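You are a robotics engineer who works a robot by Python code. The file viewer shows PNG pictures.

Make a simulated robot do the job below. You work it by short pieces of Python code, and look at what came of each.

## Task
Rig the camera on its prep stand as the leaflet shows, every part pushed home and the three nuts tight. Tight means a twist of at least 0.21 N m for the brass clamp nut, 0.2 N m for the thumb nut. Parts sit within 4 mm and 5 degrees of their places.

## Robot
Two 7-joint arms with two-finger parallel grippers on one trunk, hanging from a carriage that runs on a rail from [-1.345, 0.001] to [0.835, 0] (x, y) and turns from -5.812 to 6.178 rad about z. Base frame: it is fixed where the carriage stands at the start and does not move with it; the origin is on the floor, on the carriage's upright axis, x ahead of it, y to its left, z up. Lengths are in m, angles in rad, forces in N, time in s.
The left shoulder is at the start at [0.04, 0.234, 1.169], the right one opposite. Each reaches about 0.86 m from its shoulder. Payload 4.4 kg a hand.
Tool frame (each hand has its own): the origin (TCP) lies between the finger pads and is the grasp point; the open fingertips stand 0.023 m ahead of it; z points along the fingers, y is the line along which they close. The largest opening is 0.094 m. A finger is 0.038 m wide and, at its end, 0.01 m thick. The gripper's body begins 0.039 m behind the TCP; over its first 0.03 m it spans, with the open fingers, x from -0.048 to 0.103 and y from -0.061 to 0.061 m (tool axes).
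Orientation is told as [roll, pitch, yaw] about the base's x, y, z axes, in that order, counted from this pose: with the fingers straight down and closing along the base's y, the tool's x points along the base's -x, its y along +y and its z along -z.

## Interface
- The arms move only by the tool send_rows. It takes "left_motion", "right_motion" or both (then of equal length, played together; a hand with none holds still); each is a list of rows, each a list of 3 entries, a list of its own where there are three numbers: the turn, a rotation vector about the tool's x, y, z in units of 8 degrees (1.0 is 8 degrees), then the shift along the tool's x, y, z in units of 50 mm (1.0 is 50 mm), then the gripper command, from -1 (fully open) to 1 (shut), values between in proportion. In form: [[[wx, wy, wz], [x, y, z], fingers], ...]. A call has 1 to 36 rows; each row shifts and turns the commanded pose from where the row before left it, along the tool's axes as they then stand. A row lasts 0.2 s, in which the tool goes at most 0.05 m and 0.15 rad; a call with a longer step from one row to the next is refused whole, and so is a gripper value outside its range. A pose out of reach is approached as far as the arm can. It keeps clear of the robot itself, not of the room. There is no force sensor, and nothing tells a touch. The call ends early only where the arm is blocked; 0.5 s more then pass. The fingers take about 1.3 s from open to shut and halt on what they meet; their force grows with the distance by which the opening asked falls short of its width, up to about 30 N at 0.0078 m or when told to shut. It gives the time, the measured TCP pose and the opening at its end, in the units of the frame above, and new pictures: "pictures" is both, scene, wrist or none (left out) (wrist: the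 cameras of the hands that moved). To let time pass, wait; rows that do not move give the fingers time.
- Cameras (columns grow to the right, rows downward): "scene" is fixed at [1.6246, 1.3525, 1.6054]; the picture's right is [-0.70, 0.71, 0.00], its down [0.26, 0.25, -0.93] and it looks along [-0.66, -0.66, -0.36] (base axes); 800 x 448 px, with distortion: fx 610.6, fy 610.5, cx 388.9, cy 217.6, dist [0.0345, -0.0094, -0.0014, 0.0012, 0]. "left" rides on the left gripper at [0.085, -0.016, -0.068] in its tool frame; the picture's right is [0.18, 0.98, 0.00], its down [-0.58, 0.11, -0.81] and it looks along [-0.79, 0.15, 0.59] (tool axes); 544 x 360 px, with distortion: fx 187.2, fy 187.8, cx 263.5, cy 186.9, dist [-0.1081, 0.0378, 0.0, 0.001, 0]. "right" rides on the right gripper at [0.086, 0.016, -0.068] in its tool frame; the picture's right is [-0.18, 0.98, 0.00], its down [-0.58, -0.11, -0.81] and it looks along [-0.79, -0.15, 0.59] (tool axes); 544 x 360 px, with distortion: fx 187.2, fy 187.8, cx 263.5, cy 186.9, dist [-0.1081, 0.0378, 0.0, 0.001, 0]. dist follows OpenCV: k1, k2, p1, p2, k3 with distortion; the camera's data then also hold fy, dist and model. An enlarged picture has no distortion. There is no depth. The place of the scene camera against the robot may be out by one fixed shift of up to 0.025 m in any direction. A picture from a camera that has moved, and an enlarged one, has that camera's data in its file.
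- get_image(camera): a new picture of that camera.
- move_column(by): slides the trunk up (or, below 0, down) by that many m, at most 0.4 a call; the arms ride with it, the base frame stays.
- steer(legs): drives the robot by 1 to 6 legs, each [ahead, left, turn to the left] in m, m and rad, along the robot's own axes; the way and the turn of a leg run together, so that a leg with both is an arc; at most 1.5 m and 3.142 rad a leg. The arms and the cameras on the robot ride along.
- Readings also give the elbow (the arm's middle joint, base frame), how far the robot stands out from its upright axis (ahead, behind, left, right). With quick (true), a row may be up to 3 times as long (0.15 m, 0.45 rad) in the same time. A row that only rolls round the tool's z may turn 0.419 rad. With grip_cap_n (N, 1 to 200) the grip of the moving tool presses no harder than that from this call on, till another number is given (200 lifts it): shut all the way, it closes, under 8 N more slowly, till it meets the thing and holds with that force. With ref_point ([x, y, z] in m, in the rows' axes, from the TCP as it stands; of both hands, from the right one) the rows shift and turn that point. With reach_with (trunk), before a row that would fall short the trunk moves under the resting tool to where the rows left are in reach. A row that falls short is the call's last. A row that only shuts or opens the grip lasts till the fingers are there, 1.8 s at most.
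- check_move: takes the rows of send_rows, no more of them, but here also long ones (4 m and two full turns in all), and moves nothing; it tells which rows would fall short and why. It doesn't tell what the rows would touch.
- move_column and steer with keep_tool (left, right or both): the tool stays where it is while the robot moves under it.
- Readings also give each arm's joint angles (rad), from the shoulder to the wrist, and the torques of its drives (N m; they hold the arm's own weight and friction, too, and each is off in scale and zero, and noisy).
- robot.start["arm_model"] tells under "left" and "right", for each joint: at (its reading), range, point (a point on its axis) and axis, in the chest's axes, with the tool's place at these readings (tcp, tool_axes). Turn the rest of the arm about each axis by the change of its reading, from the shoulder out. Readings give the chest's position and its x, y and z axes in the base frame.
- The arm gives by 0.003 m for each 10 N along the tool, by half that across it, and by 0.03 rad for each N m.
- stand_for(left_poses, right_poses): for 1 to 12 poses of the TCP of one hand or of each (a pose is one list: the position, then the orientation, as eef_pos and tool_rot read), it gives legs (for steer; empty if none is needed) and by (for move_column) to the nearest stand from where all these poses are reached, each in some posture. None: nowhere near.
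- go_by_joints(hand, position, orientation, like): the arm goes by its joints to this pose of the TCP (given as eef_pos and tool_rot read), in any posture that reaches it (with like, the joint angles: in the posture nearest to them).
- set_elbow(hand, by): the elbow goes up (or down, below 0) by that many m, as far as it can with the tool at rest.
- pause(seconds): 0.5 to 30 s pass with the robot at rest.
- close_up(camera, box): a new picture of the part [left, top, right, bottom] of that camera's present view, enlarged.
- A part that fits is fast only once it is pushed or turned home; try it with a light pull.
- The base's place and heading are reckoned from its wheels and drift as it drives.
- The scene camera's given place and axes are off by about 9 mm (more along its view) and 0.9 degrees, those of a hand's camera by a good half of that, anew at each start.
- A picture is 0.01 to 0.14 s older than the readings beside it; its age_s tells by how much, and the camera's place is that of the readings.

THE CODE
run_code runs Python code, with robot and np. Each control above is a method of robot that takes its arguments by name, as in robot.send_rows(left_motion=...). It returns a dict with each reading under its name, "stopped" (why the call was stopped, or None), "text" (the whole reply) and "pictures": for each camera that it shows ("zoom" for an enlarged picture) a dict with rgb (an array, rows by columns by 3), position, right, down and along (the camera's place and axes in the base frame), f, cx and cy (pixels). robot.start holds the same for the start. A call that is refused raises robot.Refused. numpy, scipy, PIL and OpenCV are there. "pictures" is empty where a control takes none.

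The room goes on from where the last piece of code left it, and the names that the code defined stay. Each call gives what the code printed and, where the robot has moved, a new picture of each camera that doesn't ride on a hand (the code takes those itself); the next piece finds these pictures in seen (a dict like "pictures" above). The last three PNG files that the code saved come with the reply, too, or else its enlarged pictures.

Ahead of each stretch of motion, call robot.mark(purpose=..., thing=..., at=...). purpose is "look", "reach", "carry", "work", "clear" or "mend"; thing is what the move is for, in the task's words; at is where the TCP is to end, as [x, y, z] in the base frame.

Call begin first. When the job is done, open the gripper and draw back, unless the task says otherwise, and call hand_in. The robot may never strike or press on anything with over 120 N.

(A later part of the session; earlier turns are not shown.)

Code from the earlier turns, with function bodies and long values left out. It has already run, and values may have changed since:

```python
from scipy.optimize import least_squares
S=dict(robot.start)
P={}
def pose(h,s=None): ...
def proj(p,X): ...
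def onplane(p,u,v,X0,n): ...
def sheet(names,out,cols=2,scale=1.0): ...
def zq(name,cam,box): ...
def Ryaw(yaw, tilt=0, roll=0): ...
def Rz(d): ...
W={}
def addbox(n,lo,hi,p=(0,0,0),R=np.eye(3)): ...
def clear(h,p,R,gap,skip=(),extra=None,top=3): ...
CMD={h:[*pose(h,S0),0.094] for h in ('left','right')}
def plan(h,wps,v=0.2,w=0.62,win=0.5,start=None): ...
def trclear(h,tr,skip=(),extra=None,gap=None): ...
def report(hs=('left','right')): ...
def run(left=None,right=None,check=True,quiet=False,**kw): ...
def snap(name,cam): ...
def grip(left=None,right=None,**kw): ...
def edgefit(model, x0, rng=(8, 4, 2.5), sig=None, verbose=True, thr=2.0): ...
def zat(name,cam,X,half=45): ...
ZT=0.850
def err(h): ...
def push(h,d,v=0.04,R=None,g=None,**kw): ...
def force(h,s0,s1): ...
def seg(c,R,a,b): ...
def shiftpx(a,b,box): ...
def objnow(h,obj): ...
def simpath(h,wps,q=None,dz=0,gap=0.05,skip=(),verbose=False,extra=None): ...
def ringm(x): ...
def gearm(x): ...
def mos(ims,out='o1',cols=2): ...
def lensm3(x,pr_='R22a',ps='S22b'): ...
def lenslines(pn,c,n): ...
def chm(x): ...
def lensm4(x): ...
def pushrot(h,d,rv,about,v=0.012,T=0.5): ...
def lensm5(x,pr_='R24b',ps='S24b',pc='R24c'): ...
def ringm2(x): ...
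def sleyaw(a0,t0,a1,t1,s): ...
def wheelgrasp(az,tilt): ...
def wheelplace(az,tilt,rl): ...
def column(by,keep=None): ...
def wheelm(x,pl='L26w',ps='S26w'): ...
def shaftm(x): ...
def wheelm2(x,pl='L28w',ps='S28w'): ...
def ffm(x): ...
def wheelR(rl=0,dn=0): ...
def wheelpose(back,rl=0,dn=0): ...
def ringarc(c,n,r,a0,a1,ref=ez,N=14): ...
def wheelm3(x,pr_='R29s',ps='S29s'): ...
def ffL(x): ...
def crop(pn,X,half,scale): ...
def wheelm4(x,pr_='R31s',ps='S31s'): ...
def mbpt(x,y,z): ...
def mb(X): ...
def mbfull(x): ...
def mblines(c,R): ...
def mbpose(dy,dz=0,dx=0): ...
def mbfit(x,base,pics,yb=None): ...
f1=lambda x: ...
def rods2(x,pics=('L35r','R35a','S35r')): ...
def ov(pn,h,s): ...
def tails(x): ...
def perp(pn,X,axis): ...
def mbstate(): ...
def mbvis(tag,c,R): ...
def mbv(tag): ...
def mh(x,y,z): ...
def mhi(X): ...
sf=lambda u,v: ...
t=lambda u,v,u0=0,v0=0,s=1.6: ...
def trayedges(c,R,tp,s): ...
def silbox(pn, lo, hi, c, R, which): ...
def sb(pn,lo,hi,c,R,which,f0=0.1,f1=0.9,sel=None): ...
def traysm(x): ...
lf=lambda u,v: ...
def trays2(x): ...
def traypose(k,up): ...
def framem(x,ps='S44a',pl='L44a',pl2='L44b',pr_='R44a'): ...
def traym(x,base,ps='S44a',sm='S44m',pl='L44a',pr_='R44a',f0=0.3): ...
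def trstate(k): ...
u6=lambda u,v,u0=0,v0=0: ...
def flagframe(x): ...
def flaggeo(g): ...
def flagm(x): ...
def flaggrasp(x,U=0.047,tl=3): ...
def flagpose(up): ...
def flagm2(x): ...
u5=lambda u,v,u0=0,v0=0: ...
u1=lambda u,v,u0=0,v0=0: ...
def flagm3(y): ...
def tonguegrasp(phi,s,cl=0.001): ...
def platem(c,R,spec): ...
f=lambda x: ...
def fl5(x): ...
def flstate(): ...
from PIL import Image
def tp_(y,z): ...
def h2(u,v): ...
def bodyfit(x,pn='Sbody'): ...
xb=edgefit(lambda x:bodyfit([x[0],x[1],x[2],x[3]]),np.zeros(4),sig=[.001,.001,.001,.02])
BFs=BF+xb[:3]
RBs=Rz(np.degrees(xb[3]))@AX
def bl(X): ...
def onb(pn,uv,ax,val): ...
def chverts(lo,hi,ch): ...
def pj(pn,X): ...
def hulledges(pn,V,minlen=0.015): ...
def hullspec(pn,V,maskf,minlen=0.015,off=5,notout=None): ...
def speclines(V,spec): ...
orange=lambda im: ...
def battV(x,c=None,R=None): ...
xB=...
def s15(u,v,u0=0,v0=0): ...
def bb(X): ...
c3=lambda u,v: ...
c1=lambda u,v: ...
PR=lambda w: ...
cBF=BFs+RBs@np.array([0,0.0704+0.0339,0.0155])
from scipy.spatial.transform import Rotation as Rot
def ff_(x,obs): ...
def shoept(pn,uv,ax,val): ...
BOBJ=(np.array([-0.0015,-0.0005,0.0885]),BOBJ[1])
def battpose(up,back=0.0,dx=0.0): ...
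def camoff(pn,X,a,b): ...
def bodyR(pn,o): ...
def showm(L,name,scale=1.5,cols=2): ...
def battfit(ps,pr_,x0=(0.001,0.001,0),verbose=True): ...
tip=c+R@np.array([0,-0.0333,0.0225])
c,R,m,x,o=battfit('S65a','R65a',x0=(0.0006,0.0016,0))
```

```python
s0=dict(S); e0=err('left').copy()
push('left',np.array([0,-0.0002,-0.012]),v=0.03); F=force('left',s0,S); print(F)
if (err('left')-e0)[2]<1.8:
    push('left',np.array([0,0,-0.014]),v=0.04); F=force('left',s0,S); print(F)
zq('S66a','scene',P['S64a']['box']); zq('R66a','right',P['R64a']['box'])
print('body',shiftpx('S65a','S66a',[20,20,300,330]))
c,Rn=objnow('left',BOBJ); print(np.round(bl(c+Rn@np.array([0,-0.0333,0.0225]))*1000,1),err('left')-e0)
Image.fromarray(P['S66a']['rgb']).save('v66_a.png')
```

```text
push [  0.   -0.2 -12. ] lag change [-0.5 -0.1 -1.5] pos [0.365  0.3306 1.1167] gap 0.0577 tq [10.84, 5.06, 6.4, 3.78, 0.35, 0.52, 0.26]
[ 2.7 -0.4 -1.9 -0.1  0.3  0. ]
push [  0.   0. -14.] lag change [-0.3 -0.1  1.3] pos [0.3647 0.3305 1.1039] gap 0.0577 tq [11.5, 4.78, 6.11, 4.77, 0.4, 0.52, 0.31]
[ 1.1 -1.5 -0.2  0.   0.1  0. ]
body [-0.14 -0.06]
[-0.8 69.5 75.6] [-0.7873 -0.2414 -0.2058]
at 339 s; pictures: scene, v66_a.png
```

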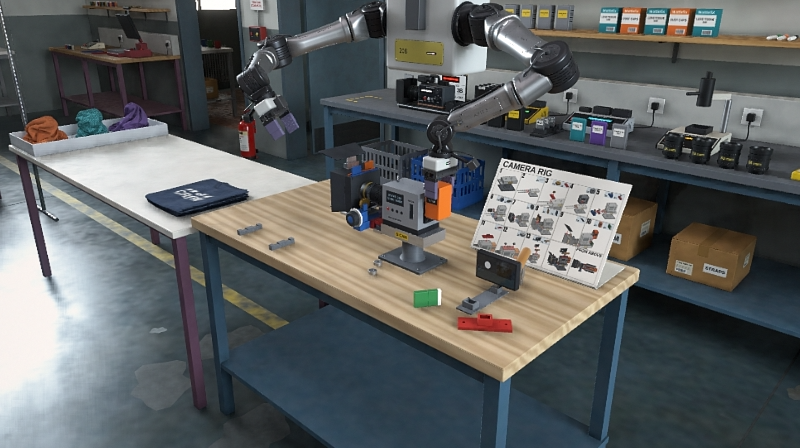

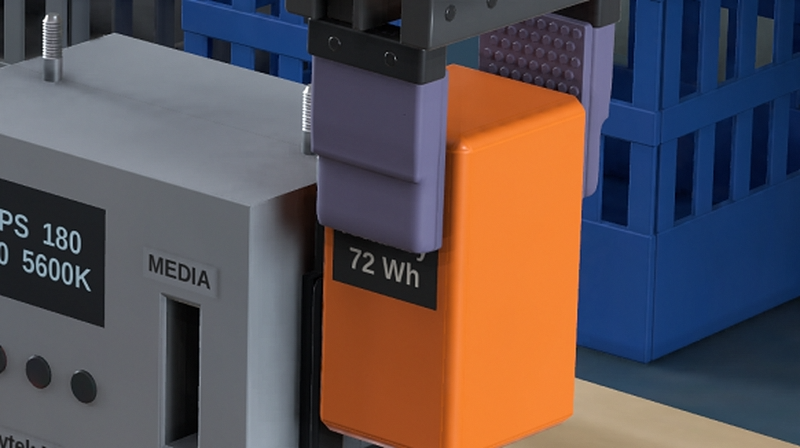

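```python
def tipz():
    c,Rn=objnow('left',BOBJ); return np.round(bl(c+Rn@np.array([0,-0.0333,0.0225]))*1000,1)
push('left',np.array([0.0003,0.0002,-0.033]),v=0.06); print(force('left',s0,S),tipz())
zat('S67a','scene',BFs+np.array([0,0.095,0.06]),half=40)
push('left',np.array([0,0,-0.0065]),v=0.015); print(force('left',s0,S),tipz(),err('left')-e0)
zq('S67b','scene',P['S67a']['box'])
Image.fromarray(np.vstack([P['S67a']['rgb'],P['S67b']['rgb']])).save('v67_a.png')
```

```text
push [  0.3   0.2 -33. ] lag change [ 0.4 -0.4  0.1] pos [0.3654 0.3303 1.071 ] gap 0.0577 tq [11.64, 4.17, 6.32, 3.91, 0.2, 0.46, 0.25]
[ 3.3 -1.5 -2.4  0.1  0.3 -0. ] [-0.3 69.3 42.6]
push [ 0.   0.  -6.5] lag change [1.  0.3 1.7] pos [0.3664 0.3306 1.0662] gap 0.0577 tq [11.15, 4.33, 5.7, 3.08, -0.05, 0.75, 0.32]
[ 4.6 -1.1 -6.9  0.   0.1  0. ] [ 0.4 69.6 37.9] [ 0.5937 -0.3376  1.574 ]
at 342 s; pictures: scene, v67_a.png
```

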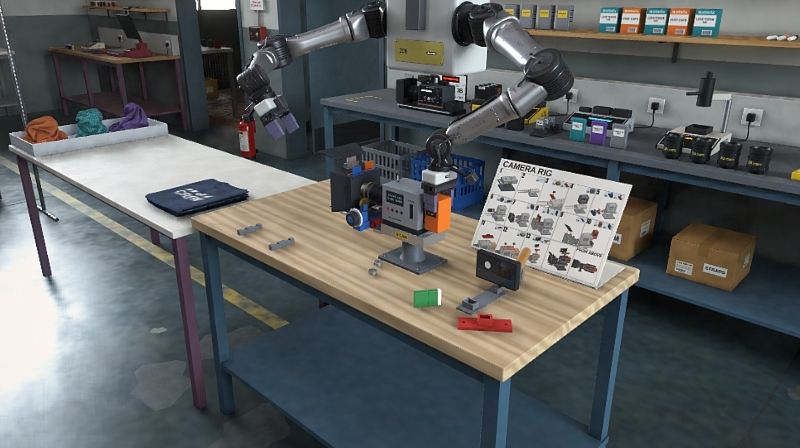

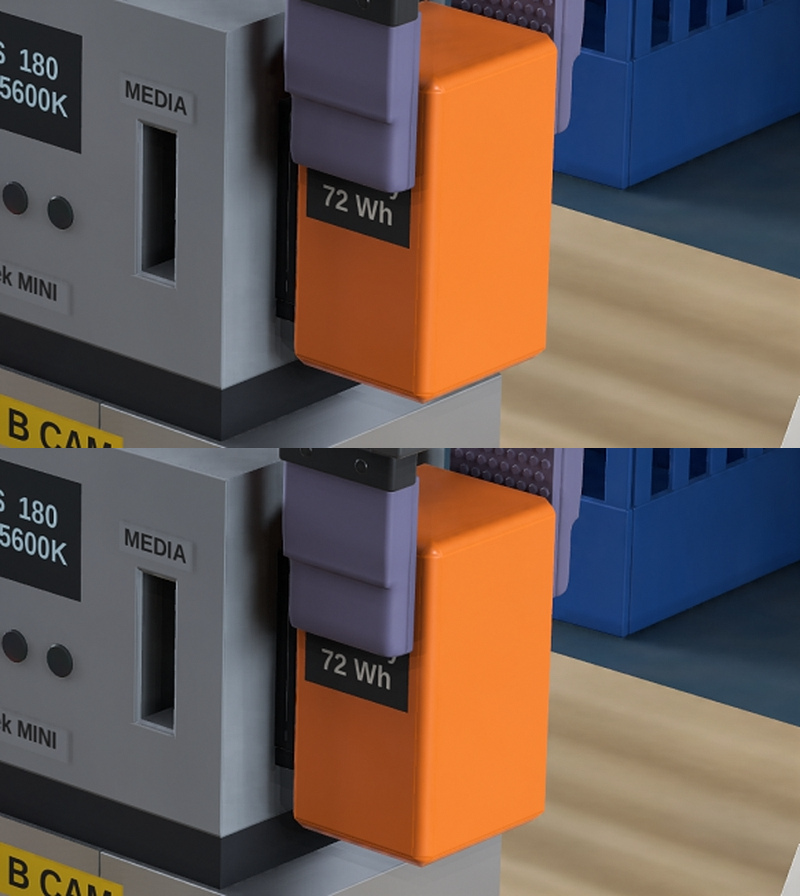

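```python
robot.mark(purpose='work',thing='battery',at=list(pose('left')[0]))
push('left',np.array([0,0,-0.002]),v=0.012); print(force('left',s0,S),tipz(),err('left')-e0)
zq('S67c','scene',P['S67a']['box'])
print('batt',shiftpx('S67b','S67c',[300,215,420,275]),'body',shiftpx('S67b','S67c',[0,20,230,330]))
```

```text
push [ 0.  0. -2.] lag change [-0.4  0.3  2.3] pos [0.366  0.3309 1.0666] gap 0.0577 tq [10.32, 4.44, 4.75, 3.53, 0.13, 0.72, 0.29]
[ 2.7 -1.3 -7.6 -0.1  0.1  0. ] [ 0.1 69.8 38.3] [ 0.2104 -0.0114  3.9224]
batt [0.13 0.3 ] body [0.01 0.01]
at 342 s; pictures: scene, 1327_zoom.png
```

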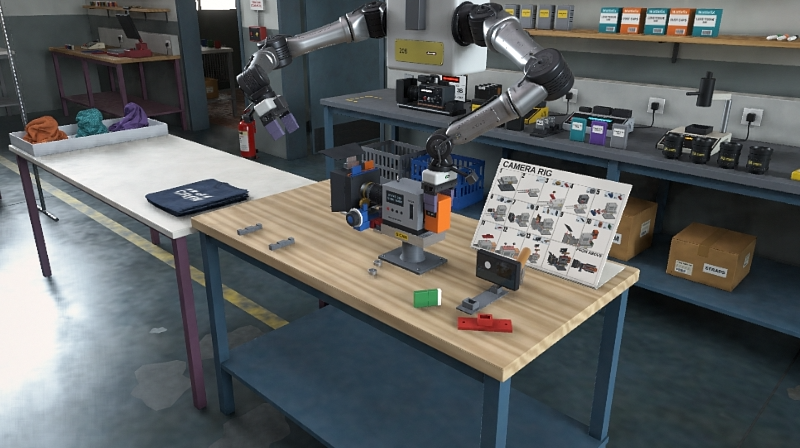

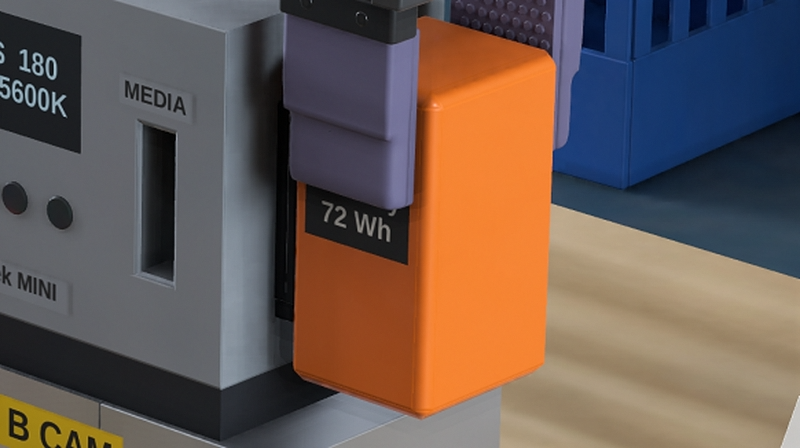

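```python
addbox('batt',[-0.0286,-0.0335,0],[0.0286,0.0253,0.098],p=cBF,R=RBs)
Xc=np.array([0.55,0.455,0.872])
zat('S68c','scene',Xc,half=22); zat('R68c','right',Xc,half=32)
c=[]
for k,p_ in P.items():
    if 'rgb' not in p_ or k[0]=='S': continue
    uv=np.array(proj(p_,Xc)).ravel(); h_,w_=p_['rgb'].shape[:2]; d=Xc-np.array(p_['position'])
    if d@np.array(p_['along'])>0 and 0<uv[0]<w_ and 0<uv[1]<h_: c.append((k,np.round(uv).tolist(),np.round(p_['position'],3).tolist(),round(np.linalg.norm(d)/p_['f']*1000,2)))
for x in sorted(c,key=lambda z:z[3])[:12]: print(x)
for n in ('S68c','R68c'):
    im=Image.fromarray(P[n]['rgb']); im.resize((im.size[0]*2,im.size[1]*2),Image.LANCZOS).save('v68_%s.png'%n)
```

```text
('R68c', [279.0, 184.0], [0.576, -0.244, 1.241], np.float64(0.55))
('R29s', [170.0, 193.0], [0.448, -0.161, 1.037], np.float64(0.61))
('R26s', [89.0, 201.0], [0.45, -0.16, 1.037], np.float64(0.62))
('R30s', [133.0, 200.0], [0.449, -0.16, 1.037], np.float64(0.62))
('L5f', [104.0, 245.0], [0.242, 0.248, 1.132], np.float64(0.74))
('Lf2', [87.0, 27.0], [0.312, 0.275, 1.23], np.float64(0.82))
('L0b', [206.0, 237.0], [0.312, 0.275, 1.23], np.float64(0.94))
('R12a', [20.0, 292.0], [0.386, 0.072, 1.166], np.float64(1.14))
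('L26', [332.0, 217.0], [0.458, 0.385, 1.077], np.float64(1.26))
('R28f', [43.0, 306.0], [0.448, -0.16, 1.037], np.float64(1.36))
('L20', [151.0, 289.0], [0.497, 0.375, 1.129], np.float64(1.46))
('L5', [360.0, 173.0], [0.242, 0.248, 1.132], np.float64(2.42))
at 342 s; pictures: v68_S68c.png, v68_R68c.png
```

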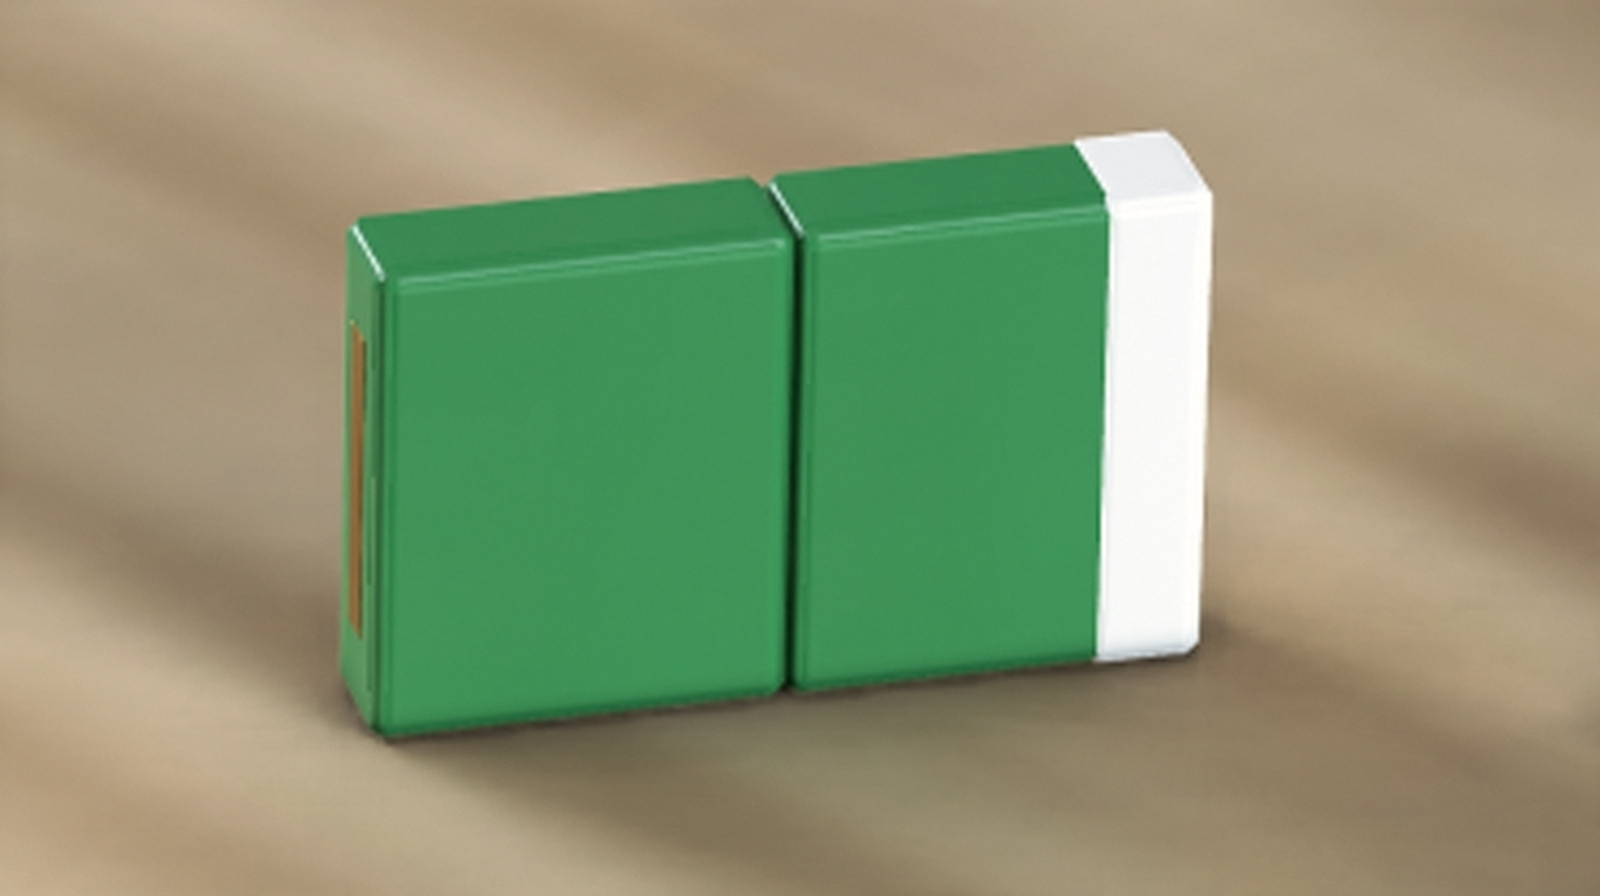

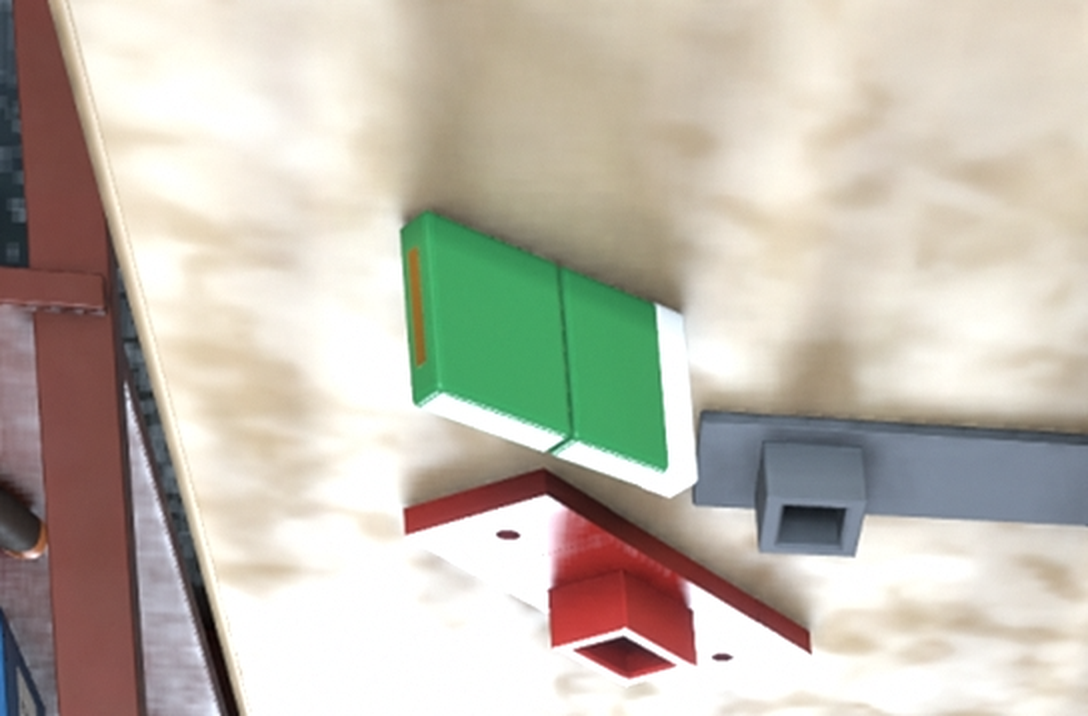

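```python
def cardV(c,R,d): return c+chverts([0,-d[1]/2,0],[d[0],d[1]/2,d[2]],0.001)@R.T
def cardgeo(x): return np.array([x[0],x[1],ZT+x[6]]),Rz(np.degrees(x[2]))
# manual corner points first
pts=[('S68c',(0,1,1),(384,283)),('S68c',(0,1,0),(376,738)),('S68c',(0,-1,1),(349,222)),('S68c',(1,1,1),(1213,192)),('S68c',(1,1,0),(1198,652)),('S68c',(1,-1,1),(1170,129)),
     ('R68c',(0,-1,0),(429,210)),('R68c',(0,1,0),(401,228)),('R68c',(0,1,1),(416,407)),('R68c',(0,-1,1),(441,390)),('R68c',(1,-1,0),(683,313)),('R68c',(1,-1,1),(697,484)),('R68c',(1,1,1),(671,499))]
def fc(x,sgn):
    c,R=cardgeo(x); r=[]
    for pn,(a,b,h),uv in pts:
        X=c+R@np.array([a*x[3],sgn*b*x[4]/2,h*x[5]])
        if pn[0]=='R': X=X+camoff(pn,0,x[7],x[8])
        r+=list((pj(pn,X)[0]-np.array(h2(*uv)))*np.linalg.norm(X-P[pn]['position'])/P[pn]['f']*1000)
    return np.array(r+[x[6]*1500,x[7]*500,x[8]*500])
for sgn in (1,-1):
    r=least_squares(fc,np.array([0.581,0.436,np.radians(148),0.07,0.01,0.044,0,0,0]),args=(sgn,)); print(np.round(r.x,4),np.degrees(r.x[2]),np.round(r.fun,1))
xC=r.x.copy(); xC[4]=abs(xC[4])
```

```text
[ 0.5794  0.4323  2.5516  0.0708 -0.0109  0.0436  0.0001 -0.0009 -0.0006] 146.19410487948582 [ 0.1 -0.5  0.2  0.4  0.3 -0.4 -0.4  0.1 -0.4  0.3  0.   0.4 -0.3 -0.3  0.2 -0.  -0.3  0.1  0.  -0.   0.4  0.8  0.2 -0.2  0.1 -0.2  0.1 -0.4 -0.3]
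[ 0.5794  0.4323  2.5516  0.0708  0.0109  0.0436  0.0001 -0.0009 -0.0006] 146.19410484373606 [ 0.1 -0.5  0.2  0.4  0.3 -0.4 -0.4  0.1 -0.4  0.3  0.   0.4 -0.3 -0.3  0.2 -0.  -0.3  0.1  0.  -0.   0.4  0.8  0.2 -0.2  0.1 -0.2  0.1 -0.4 -0.3]
at 342 s; pictures: none, as the robot has not moved
```

```python
cC,RC=cardgeo(xC); cC[2]=ZT; CD=np.array([0.0708,0.011,0.0438])
W['card']=(np.array([0,-0.0055,0]),np.array([0.0708,0.0055,0.044]),cC,RC)
SLOTC=BFs+RBs@np.array([0.048,0.0443,0.066])
def cardtool(c,R,th,xc,zc):
    az=np.degrees(np.arctan2(R[1,0],R[0,0])); return c+R@np.array([xc,0,zc]),Ryaw(az-180,-th)
def cardat(depth): return SLOTC+RBs@np.array([-depth,0,-0.0219]),RBs
for th,xc,zc in [(10,0.075,0.036),(18,0.077,0.035),(25,0.079,0.034)]:
    pg,Rg=cardtool(cC,RC,th,xc,zc); pi_,Ri=cardtool(*cardat(0.047),th,xc,zc)
    print(th,'pick',clear('left',pg,Rg,0.035,skip=('card',)),'\n   ins',clear('left',pi_,Ri,0.025,skip=('card',)))
    pl,Rl=CMD['left'][0],CMD['left'][1]
    for dz in (-0.19,):
        up=np.array([0,0,0.09-dz])
        q,inf=simpath('left',[(pl+np.array([0,0.01,0.07]),Rl),(pg+up,Rg)]); print('   pre',np.round(q,2),inf)
        q,inf=simpath('left',[(pg,Rg),(pg+np.array([0,0,0.06]),Rg),(np.array([0.53,0.36,1.02]),Ryaw(73-180,-th)),(pi_+np.array([0.06,0,0]),Ri),(pi_,Ri)],q=q,dz=dz,verbose=True); print(inf)
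pr,Rr=CMD['right'][0],CMD['right'][1]
q=np.array(S['right_joint angles'])
for dz in (-0.06,-0.12,-0.19,-0.22):
    q,inf=simpath('right',[(pr,Rr)],q=q,dz=dz,verbose=True)
```

```text
10 pick [(9.8, 'holder', [0.019, 0.028, 0.013]), (10.6, 'table', [0.019, 0.018, 0.023]), (17.9, 'mon', [0.109, -0.039, -0.072])] 
   ins [(5.6, 'body', [-0.019, 0.022, 0.023]), (21.8, 'batt', [-0.049, -0.017, -0.044]), (22.6, 'body_v', [-0.019, 0.022, 0.023])]
   pre [ 1.23  1.17 -1.66  1.5   1.5  -0.99 -0.24] {'err': 0.0, 'lim': 0.43, 'j6': 0.99, 'arm': (0.158, 'bstudR'), 'trav': 2.3}
[0.517 0.474 0.886] [ 1.09  1.05 -1.68  1.32  1.52 -0.83 -0.31] elb [0.23 0.55 1.23] err 0.0000 (np.float64(0.08910648125979037), 'mon')
[0.517 0.474 0.946] [ 1.18  1.13 -1.66  1.45  1.5  -0.94 -0.26] elb [0.21 0.56 1.25] err 0.0000 (np.float64(0.12004164090131572), 'batt')
[0.53 0.36 1.02] [ 1.31  1.   -1.62  1.56  1.61 -1.26 -1.33] elb [0.26 0.53 1.27] err 0.0000 (np.float64(0.1148842813485316), 'batt')
[0.502 0.27  1.042] [ 1.39  0.85 -1.67  1.71  1.55 -1.47 -2.28] elb [0.31 0.5  1.28] err 0.0000 (np.float64(0.10427265345579342), 'body')
[0.442 0.27  1.042] [ 1.37  0.95 -1.68  1.94  1.51 -1.45 -2.15] elb [0.28 0.52 1.28] err 0.0000 (np.float64(0.08535395714593005), 'body')
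{'err': 0.0, 'lim': 0.54, 'j6': 0.83, 'arm': (0.085, 'body'), 'trav': 5.3}
18 pick [(7.8, 'table', [0.019, 0.018, 0.023]), (9.2, 'holder', [0.019, 0.028, 0.008]), (11.3, 'mon', [0.109, -0.039, -0.072])] 
   ins [(5.1, 'body', [-0.019, 0.022, 0.023]), (22.1, 'body_v', [-0.019, 0.022, 0.023]), (24.6, 'batt', [-0.019, -0.022, 0.023])]
   pre [ 1.2   1.22 -1.65  1.54  1.55 -0.84 -0.29] {'err': 0.0, 'lim': 0.43, 'j6': 0.84, 'arm': (0.158, 'bstudR'), 'trav': 2.4}
[0.515 0.475 0.885] [ 1.05  1.09 -1.68  1.35  1.58 -0.67 -0.38] elb [0.21 0.55 1.23] err 0.0000 (np.float64(0.0742970787782943), 'mon')
[0.515 0.475 0.945] [ 1.15  1.18 -1.66  1.48  1.55 -0.78 -0.31] elb [0.19 0.57 1.26] err 0.0000 (np.float64(0.12319704662201528), 'mon')
[0.53 0.36 1.02] [ 1.28  1.01 -1.58  1.5   1.75 -1.25 -1.45] elb [0.26 0.54 1.26] err 0.0000 (np.float64(0.11981364232908162), 'batt')
[0.504 0.27  1.041] [ 1.38  0.8  -1.66  1.61  1.66 -1.57 -2.34] elb [0.32 0.48 1.27] err 0.0000 (np.float64(0.10672405685956499), 'body')
[0.444 0.27  1.041] [ 1.36  0.91 -1.67  1.84  1.63 -1.54 -2.21] elb [0.29 0.51 1.27] err 0.0000 (np.float64(0.08660901365471185), 'body')
{'err': 0.0, 'lim': 0.44, 'j6': 0.67, 'arm': (0.074, 'mon'), 'trav': 5.9}
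25 pick [(5.6, 'table', [0.019, 0.018, 0.023]), (6.9, 'mon', [0.109, -0.039, -0.072]), (8.2, 'holder', [0.019, 0.028, 0.003])] 
   ins [(5.4, 'body', [-0.019, 0.022, 0.023]), (22.4, 'body_v', [-0.019, 0.022, 0.023]), (24.8, 'batt', [-0.019, -0.022, 0.023])]
   pre [ 1.16  1.25 -1.64  1.56  1.6  -0.69 -0.35] {'err': 0.0, 'lim': 0.43, 'j6': 0.69, 'arm': (0.158, 'bstudR'), 'trav': 2.6}
[0.514 0.476 0.884] [ 1.01  1.13 -1.66  1.37  1.68 -0.54 -0.48] elb [0.2  0.56 1.23] err 0.0000 (np.float64(0.05912508671048764), 'mon')
[0.514 0.476 0.944] [ 1.11  1.22 -1.65  1.5   1.61 -0.64 -0.38] elb [0.18 0.58 1.26] err 0.0000 (np.float64(0.10898018937955817), 'mon')
[0.53 0.36 1.02] [ 1.24  1.   -1.53  1.44  1.88 -1.27 -1.54] elb [0.25 0.53 1.26] err 0.0000 (np.float64(0.12285369409471789), 'batt')
[0.506 0.27  1.04 ] [ 1.37  0.75 -1.66  1.51  1.74 -1.65 -2.39] elb [0.33 0.47 1.27] err 0.0000 (np.float64(0.10720215503538344), 'body')
[0.446 0.27  1.04 ] [ 1.35  0.87 -1.66  1.76  1.72 -1.61 -2.26] elb [0.3  0.5  1.27] err 0.0000 (np.float64(0.0865869089655002), 'body')
{'err': 0.0, 'lim': 0.35, 'j6': 0.54, 'arm': (0.059, 'mon'), 'trav': 6.6}
[ 0.54 -0.14  1.23] [ 1.31  0.67 -1.43  1.53  1.91 -1.34 -1.27] elb [ 0.34 -0.44  1.38] err 0.0000 (np.float64(0.2376141189847218), 'flag')
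[ 0.54 -0.14  1.23] [ 1.4   0.68 -1.39  1.56  1.97 -1.42 -1.2 ] elb [ 0.35 -0.45  1.35] err 0.0000 (np.float64(0.23586566825331226), 'flag')
[ 0.54 -0.14  1.23] [ 1.5   0.68 -1.36  1.56  2.04 -1.5  -1.14] elb [ 0.35 -0.44  1.31] err 0.0000 (np.float64(0.23196911472593956), 'flag')
[ 0.54 -0.14  1.23] [ 1.55  0.67 -1.34  1.55  2.07 -1.54 -1.12] elb [ 0.35 -0.44  1.3 ] err 0.0000 (np.float64(0.22963902358628896), 'flag')
at 342 s; pictures: none, as the robot has not moved
```

```python
th,xc,zc=10,0.075,0.035
pGC,RGC=cardtool(cC,RC,th,xc,zc); pIC,RIC=cardtool(*cardat(0.047),th,xc,zc)
q0=np.array([1.37,0.95,-1.68,1.94,1.51,-1.45,-2.15])
for dz in (-0.19,-0.22):
    print('dz',dz)
    q,inf=simpath('left',[(pIC,RIC),(np.array([0.52,0.35,1.06]),Ryaw(50-180,-5)),(np.array([0.529,0.62,0.95]),Ryaw(128-180)),(np.array([0.529,0.62,0.882]),Ryaw(128-180)),(np.array([0.48,0.45,1.12]),Ryaw(110-180)),(np.array([0.366,0.225,1.14]),Ryaw(90-180)),(np.array([0.366,0.225,1.118]),Ryaw(90-180)),
        (np.array([0.5188,0.2175,1.1]),Ryaw(20-180)),(np.array([0.5188,0.2175,0.877]),Ryaw(0-180)),(np.array([0.5188,0.2175,1.1]),Ryaw(40-180)),(np.array([0.366,0.174,1.12]),Ryaw(140-180)),(np.array([0.366,0.276,1.12]),Ryaw(140-180))],q=q0,dz=dz,verbose=True); print(inf)
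```

```text
dz -0.19
[0.442 0.27  1.041] [ 1.37  0.95 -1.68  1.94  1.51 -1.45 -2.15] elb [0.28 0.52 1.28] err 0.0000 (np.float64(0.08441455523085836), 'body')
[0.52 0.35 1.06] [ 1.38  1.01 -1.61  1.67  1.54 -1.39 -1.61] elb [0.26 0.54 1.29] err 0.0000 (np.float64(0.13533772912613523), 'batt')
[0.529 0.62  0.95 ] [ 1.16  1.04 -1.58  0.89  1.64 -1.16 -1.07] elb [0.24 0.54 1.24] err 0.0000 (np.float64(0.14771444296047892), 'leaflet')
[0.529 0.62  0.882] [ 1.04  0.89 -1.56  0.64  1.71 -1.07 -1.2 ] elb [0.26 0.51 1.2 ] err 0.0000 (np.float64(0.09889087074902145), 'mon')
[0.48 0.45 1.12] [ 1.44  1.26 -1.54  1.77  1.51 -1.49 -0.71] elb [0.18 0.58 1.31] err 0.0000 (np.float64(0.16108586923986826), 'leaflet')
[0.366 0.225 1.14 ] [ 1.48  1.01 -1.56  2.36  1.49 -1.56 -0.22] elb [0.26 0.54 1.31] err 0.0000 (np.float64(0.15232200711267346), 'bstudR')
[0.366 0.225 1.118] [ 1.43  1.01 -1.58  2.35  1.43 -1.53 -0.22] elb [0.26 0.54 1.3 ] err 0.0000 (np.float64(0.13213685572054593), 'bstudR')
[0.519 0.218 1.1  ] [ 1.47  0.78 -1.62  1.81  1.47 -1.47 -1.77] elb [0.32 0.48 1.3 ] err 0.0000 (np.float64(0.14068181603549093), 'bstudR')
[0.519 0.218 0.877] [ 1.14  0.64 -1.75  1.48  1.23 -1.12 -2.19] elb [0.33 0.43 1.19] err 0.0000 (np.float64(-0.0167046725748088), 'body')
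[0.519 0.218 1.1  ] [ 1.43  0.79 -1.57  1.81  1.45 -1.5  -1.42] elb [0.32 0.48 1.29] err 0.0000 (np.float64(0.13734757290935662), 'bstudR')
[0.366 0.174 1.12 ] [ 1.43  0.85 -1.57  2.33  1.43 -1.56  0.79] elb [0.31 0.5  1.29] err 0.0000 (np.float64(0.13103668436379495), 'bstudR')
[0.366 0.276 1.12 ] [ 1.42  1.16 -1.57  2.34  1.44 -1.52  0.49] elb [0.22 0.57 1.3 ] err 0.0000 (np.float64(0.13390063780090647), 'bstudR')
{'err': 0.0, 'lim': 0.15, 'j6': 1.07, 'arm': (-0.017, 'body'), 'trav': 19.2}
dz -0.22
[0.442 0.27  1.041] [ 1.42  0.96 -1.66  1.96  1.56 -1.5  -2.14] elb [0.28 0.53 1.26] err 0.0000 (np.float64(0.08239359432992063), 'body')
[0.52 0.35 1.06] [ 1.44  1.02 -1.61  1.7   1.57 -1.43 -1.6 ] elb [0.26 0.54 1.27] err 0.0000 (np.float64(0.1314628823233334), 'batt')
[0.529 0.62  0.95 ] [ 1.22  1.08 -1.6   0.96  1.63 -1.2  -1.03] elb [0.23 0.55 1.23] err 0.0000 (np.float64(0.12321542413990078), 'leaflet')
[0.529 0.62  0.882] [ 1.1   0.97 -1.59  0.77  1.68 -1.1  -1.13] elb [0.25 0.53 1.19] err 0.0000 (np.float64(0.09491442098172873), 'mon')
[0.48 0.45 1.12] [ 1.51  1.27 -1.54  1.78  1.55 -1.55 -0.71] elb [0.18 0.58 1.29] err 0.0000 (np.float64(0.13354709490551725), 'leaflet')
[0.366 0.225 1.14 ] [ 1.56  1.01 -1.54  2.36  1.58 -1.59 -0.22] elb [0.27 0.54 1.3 ] err 0.0000 (np.float64(0.13655221045731814), 'leaflet')
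[0.366 0.225 1.118] [ 1.51  1.01 -1.57  2.36  1.52 -1.56 -0.22] elb [0.27 0.54 1.29] err 0.0000 (np.float64(0.13027601382744888), 'bstudR')
[0.519 0.218 1.1  ] [ 1.52  0.79 -1.61  1.82  1.52 -1.51 -1.76] elb [0.32 0.48 1.28] err 0.0000 (np.float64(0.13556260146404403), 'bstudR')
[0.519 0.218 0.877] [ 1.18  0.67 -1.73  1.55  1.25 -1.17 -2.17] elb [0.33 0.44 1.18] err 0.0000 (np.float64(-0.017189617974137587), 'body')
[0.519 0.218 1.1  ] [ 1.49  0.79 -1.57  1.82  1.5  -1.53 -1.42] elb [0.32 0.48 1.28] err 0.0000 (np.float64(0.1327676641579962), 'bstudR')
[0.366 0.174 1.12 ] [ 1.53  0.85 -1.58  2.34  1.52 -1.56  0.8 ] elb [0.31 0.5  1.29] err 0.0000 (np.float64(0.13015400140408429), 'bstudR')
[0.366 0.276 1.12 ] [ 1.54  1.16 -1.59  2.35  1.53 -1.54  0.49] elb [0.22 0.57 1.29] err 0.0000 (np.float64(0.13390065175706714), 'bstudR')
{'err': 0.0, 'lim': 0.15, 'j6': 1.1, 'arm': (-0.017, 'body'), 'trav': 18.6}
at 342 s; pictures: none, as the robot has not moved
```

```python
robot.mark(purpose='clear',thing='battery',at=[0.366,0.335,1.13])
pl,Rl=CMD['left'][0].copy(),CMD['left'][1].copy()
pl2=pl+np.array([0,0,0.003])
run(left=[(pl2,Rl,0.0)]+[(pl2,Rl,0.072)]*3,quiet=True)
print(S['left_finger_gap'])
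pre=pGC+np.array([0,0,0.075+0.19])
wl=[dict(p=pl2+np.array([0,0.003,0.05]),R=Rl,g=0.072,v=0.12),dict(p=pre,R=RGC,g=0.034)]
trl=plan('left',wl); print(len(trl),trclear('left',trl))
robot.mark(purpose='reach',thing='card',at=list(pGC))
run(left=trl)
column(-0.19,keep='right'); report()
snap('L69','left')
zq('S69a','scene',P['S67a']['box']); print('batt',shiftpx('S67c','S69a',[300,215,420,275]),'body',shiftpx('S67c','S69a',[0,20,230,330]))
zat('L69c','left',cC+RC@np.array([0.035,0,0.022]),half=70)
im=Image.fromarray(P['L69c']['rgb']); im.resize((im.size[0]*2,im.size[1]*2),Image.LANCZOS).save('v69_c.png')
```

```text
0.0718
13 [(4.5, 'body_v', 0, [-0.019, -0.036, 0.023]), (6.0, 'batt', 2, [0.019, -0.035, 0.023]), (10.4, 'bstudR', 0, [-0.049, -0.002, -0.044]), (14.7, 'body', 0, [-0.02, 0.045, 0.0])]
t 346.7 rows 13
left p [0.5162 0.4756 1.1475] err mm [-0.8  1.6 -2.5] rot mrad [-1.6  2.9  6.5] gap 0.0349 
   q [1.208, 1.152, -1.67, 1.475, 1.506, -0.962, -0.255] tq [13.41, 6.42, 6.95, 0.79, 0.04, 0.07, 0.33] elb [0.2078, 0.5617, 1.451]
column None -0.1886 [0.0005, -0.0006, 1.3291] 350.2
left p [0.5161 0.4745 0.9584] err mm [-0.9  0.5 -1.6] rot mrad [-1.6  2.9  6.5] gap 0.0349 
   q [1.21, 1.15, -1.677, 1.475, 1.506, -0.956, -0.251] tq [12.67, 5.64, 6.42, 0.33, 0.24, 0.34, 0.23] elb [0.2084, 0.5652, 1.2634]
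right p [ 0.5408 -0.1403  1.2318] err mm [ 0.8 -0.3  1.8] rot mrad [-0.7 -5.1  4.2] gap 0.0894 
   q [1.499, 0.677, -1.356, 1.564, 2.035, -1.501, -1.145] tq [23.33, 1.37, 9.5, -0.73, 0.48, 0.3, -0.03] elb [0.3511, -0.4438, 1.3135]
left p [0.5161 0.4745 0.9584] err mm [-0.9  0.5 -1.6] rot mrad [-1.6  2.9  6.5] gap 0.0349 
   q [1.21, 1.15, -1.677, 1.475, 1.506, -0.956, -0.251] tq [12.67, 5.64, 6.42, 0.33, 0.24, 0.34, 0.23] elb [0.2084, 0.5652, 1.2634]
right p [ 0.5408 -0.1403  1.2318] err mm [ 0.8 -0.3  1.8] rot mrad [-0.7 -5.1  4.2] gap 0.0894 
   q [1.499, 0.677, -1.356, 1.564, 2.035, -1.501, -1.145] tq [23.33, 1.37, 9.5, -0.73, 0.48, 0.3, -0.03] elb [0.3511, -0.4438, 1.3135]
batt [0.9  1.63] body [-0.04 -0.02]
at 350 s; pictures: scene, L69.png, v69_c.png
```

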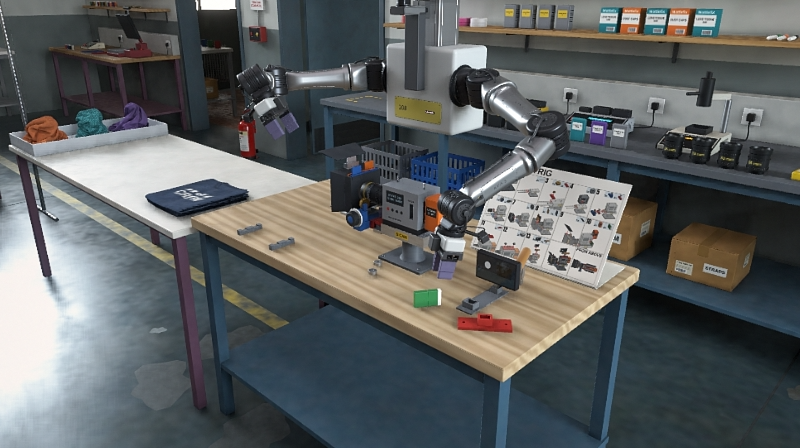

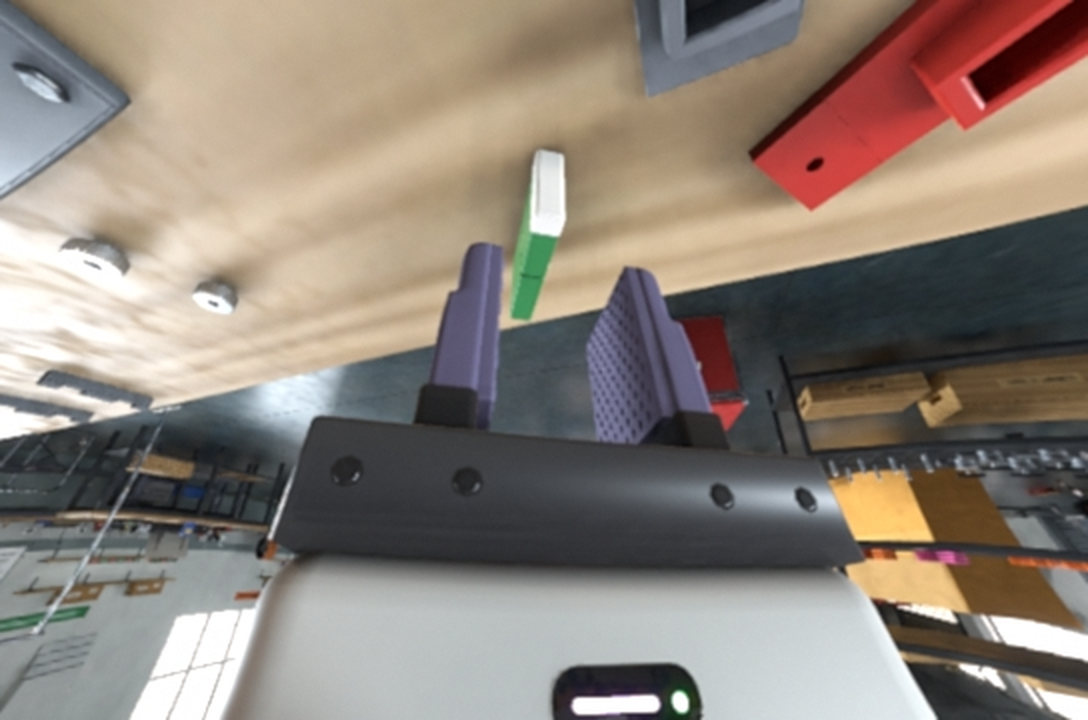

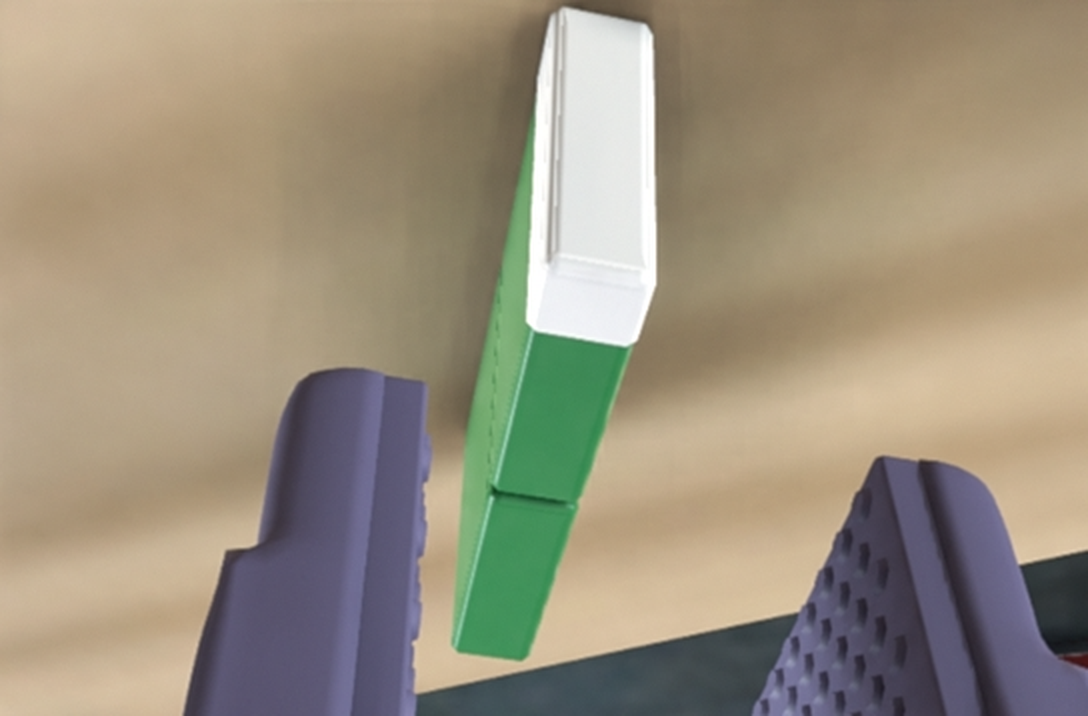

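```python
zat('L69n','left',np.array([0.49,0.21,0.858]),half=60); zat('L69p','left',np.array([0.545,0.60,0.865]),half=70)
def cardL(pn,c,R):
    return [(pn,seg(c,R,(0.003,1*s*0.0055,0.043),(0.06,s*0.0055,0.043))) for s in SG1]
SG1=(1,)
V=cardV(cC,RC,CD); print(RC.T@(P['L69c']['position']-cC))
green=lambda im:(im[...,1]>1.15*im[...,0])&(im[...,1]>1.15*im[...,2])
white=lambda im:(im.min(-1)>170)&(im.max(-1)-im.min(-1)<30)
gw=lambda im:green(im)|white(im)
def cardfit(pns,c0,R0_,free=(0,1,2,5),off=8,sig=None,x0=None):
    def geo(x):
        v=np.zeros(6); v[list(free)]=x; return c0+v[:3],Rot.from_rotvec(v[3:]).as_matrix()@R0_
    x=np.zeros(len(free)) if x0 is None else np.array(x0,float)
    for it in range(2):
        spec=sum([hullspec(pn,cardV(*geo(x),CD),gw,minlen=0.008,off=off if it==0 else 4) for pn in pns],[])
        m=lambda x:speclines(cardV(*geo(x),CD),spec)
        x=edgefit(m,x,sig=sig or [.002 if i<3 else .02 for i in free])
    return geo(x)+(m(x),x)
c,R,L,x=cardfit(['L69c'],cC,RC,free=(0,1,5))
print(np.round(RC.T@(c-cC)*1000,1),x); showm(L,'v69_fit',scale=2)
sheet(['L69n','L69p'],'v69_np',cols=2,scale=1.5)
```

```text
[0.1719 0.017  0.162 ]
fit [-0.0007 -0.0008 -0.0171] med|r| [0.2, 1.1, None, 0.2, 0.9, 0.1]
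fit [-0.0007 -0.0008 -0.017 ] med|r| [0.2, 1.1, None, 0.2, 0.5, 0.2]
[0.1 1.1 0. ] [-0.0007 -0.0008 -0.017 ]
at 350 s; pictures: v69_fit.png, v69_np.png
```

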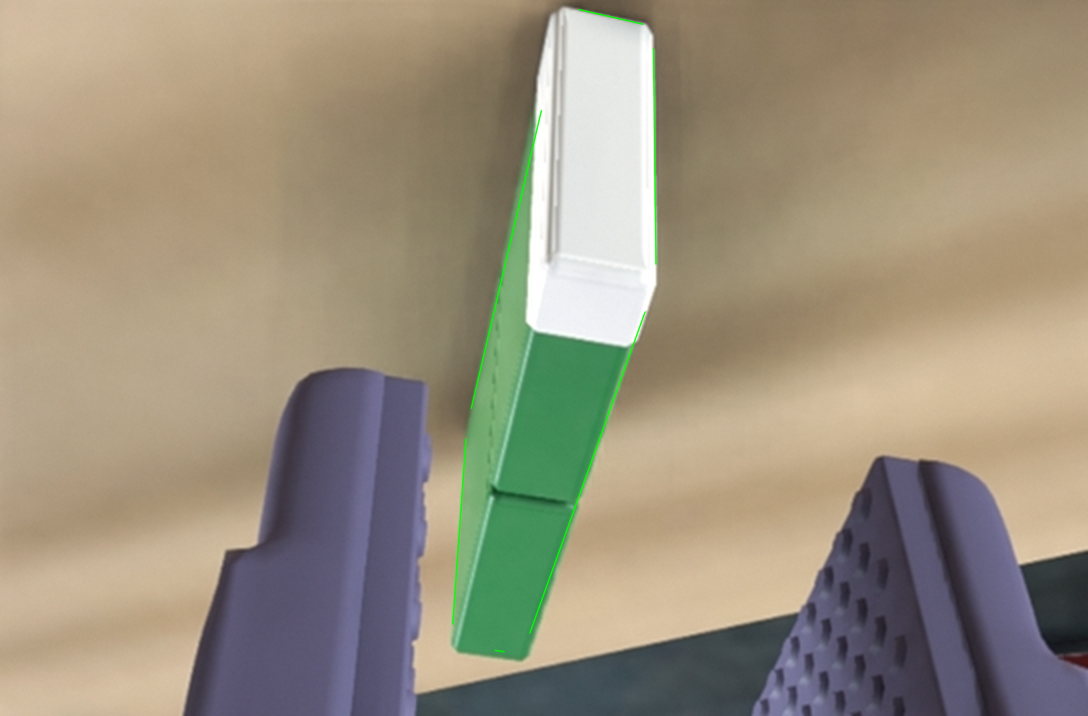

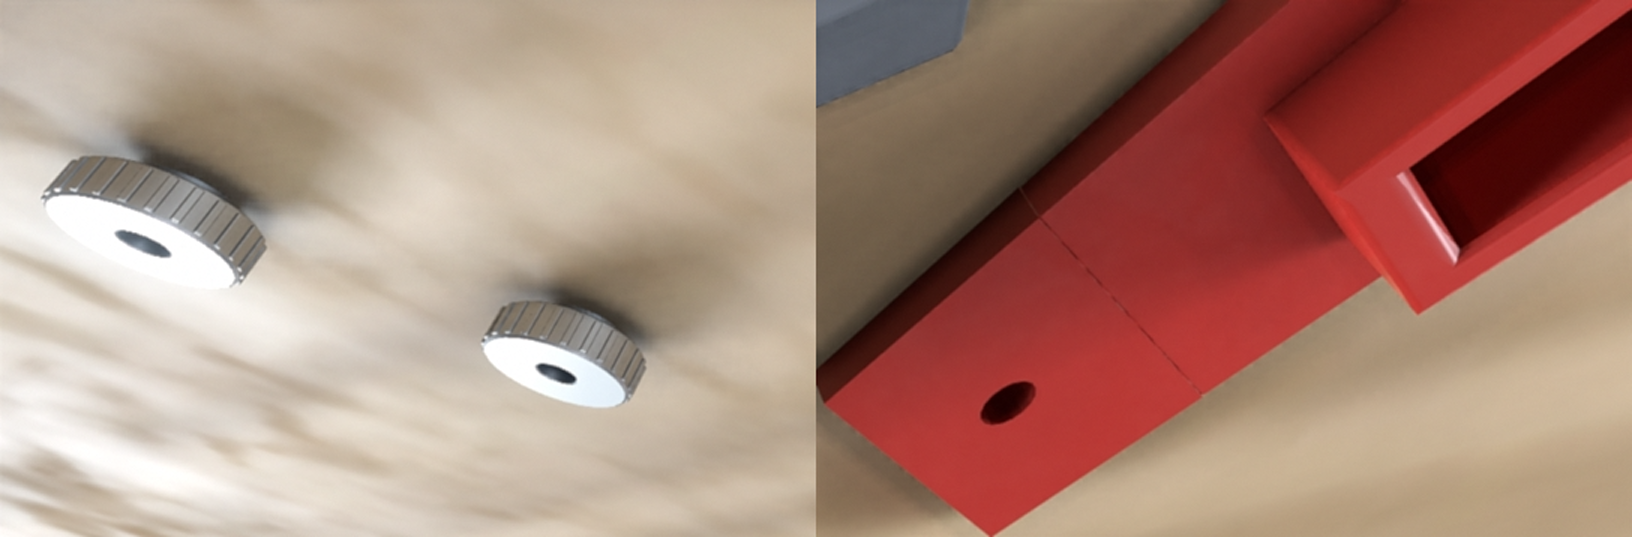

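```python
cC2=cC+RC[:,1]*0.0005; RC2=Rz(-0.45)@RC
pGC,RGC=cardtool(cC2,RC2,th,xc,zc)
e=err('left')/1000
wl=[dict(p=pGC-e*0.7,R=RGC,g=0.028,v=0.1)]
trl=plan('left',wl); print(len(trl),trclear('left',trl,skip=('card',)))
robot.mark(purpose='reach',thing='card',at=list(pGC))
run(left=trl)
print(np.round(RC2.T@(pose('left')[0]-pGC)*1000,1))
zat('L70c','left',cC+RC@np.array([0.05,0,0.022]),half=80); zq('S70c','scene',P['S68c']['box'])
print(shiftpx('S68c','S70c',[160,90,330,380]))
sheet(['L70c','S70c'],'v70_a',cols=2,scale=1.2)
```

```text
7 [(10.3, 'table', 6, [0.019, 0.014, 0.023]), (11.7, 'holder', 6, [0.019, 0.024, 0.013]), (18.8, 'mon', 4, [0.109, -0.039, -0.072]), (55.9, 'plate', 6, [0.02, 0.047, -0.039])]
t 352.2 rows 7
left p [0.516  0.4737 0.8841] err mm [-1.8 -0.1 -1.7] rot mrad [-4.   4.6  3.8] gap 0.0279 
   q [1.072, 1.047, -1.674, 1.311, 1.522, -0.829, -0.326] tq [13.84, 8.74, 5.51, 0.57, 0.0, 0.05, 0.31] elb [0.2249, 0.5423, 1.2258]
[ 0.7  0.9 -0.9]
[-0.02 -0.33]
at 352 s; pictures: scene, v70_a.png
```

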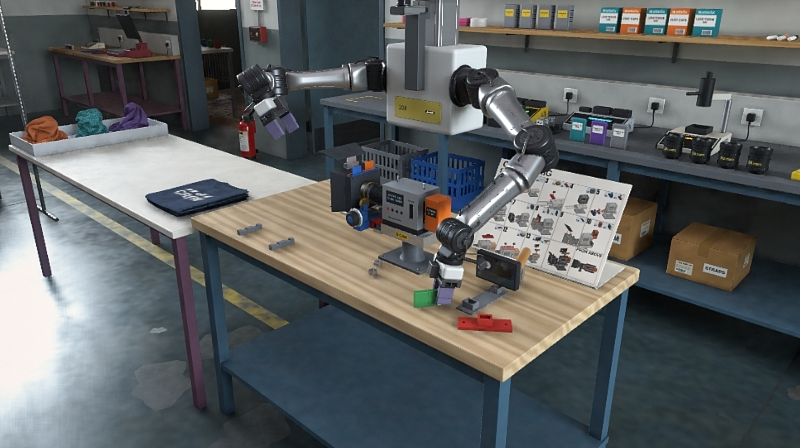

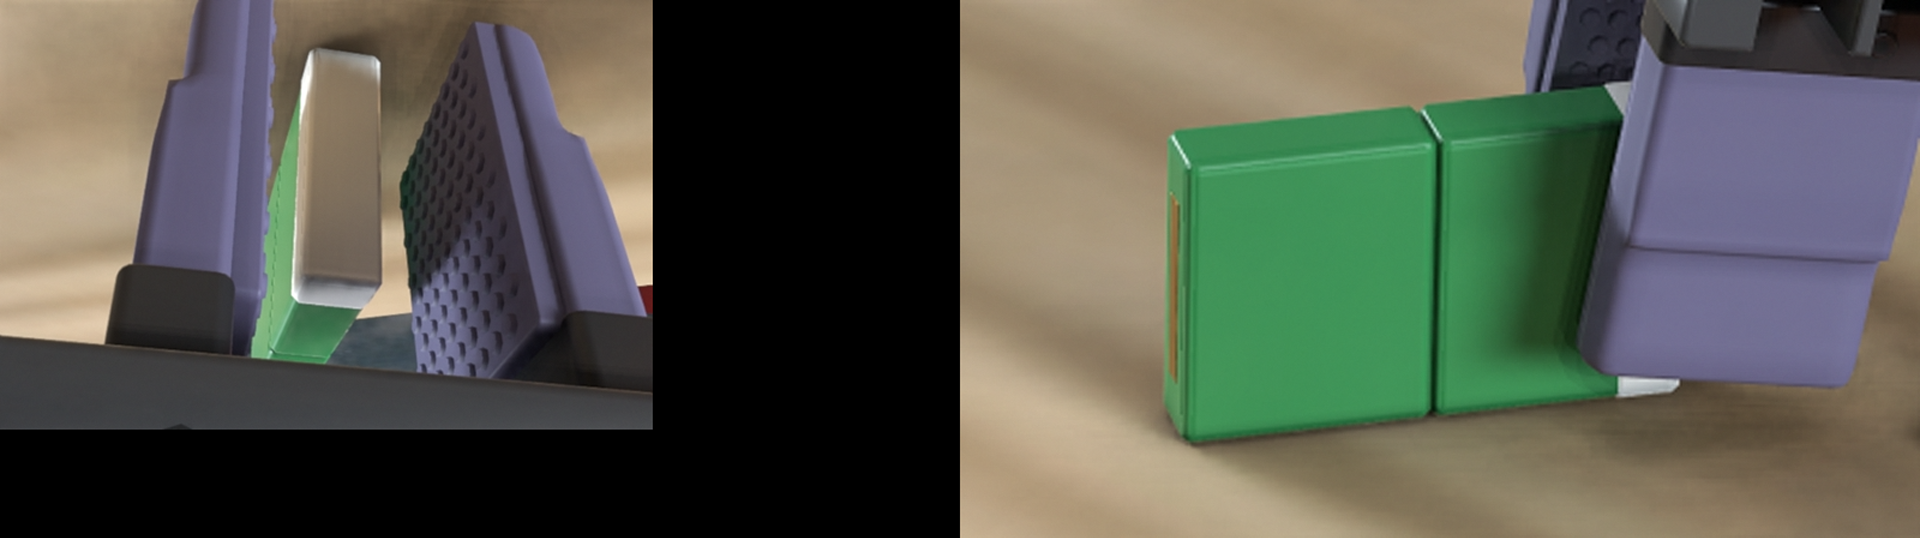

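```python
grip(left=0.0)
zq('L70d','left',P['L70c']['box']); zq('S70d','scene',P['S68c']['box'])
print(shiftpx('S68c','S70d',[160,90,330,380]))
p,R=pose('left')
COBJ=(R.T@(cC2-p),R.T@RC2); print(COBJ)
sheet(['L70d','S70d'],'v70_b',cols=2,scale=1.2)
```

```text
grip t 353.0 None 0.0115 0.0894
[-2.13 -2.53]
(array([-0.0687,  0.0009,  0.0467]), array([[ 0.9851,  0.0048, -0.1721],
       [ 0.0038, -1.    , -0.0059],
       [-0.1722,  0.0052, -0.9851]]))
at 353 s; pictures: scene, v70_b.png
```

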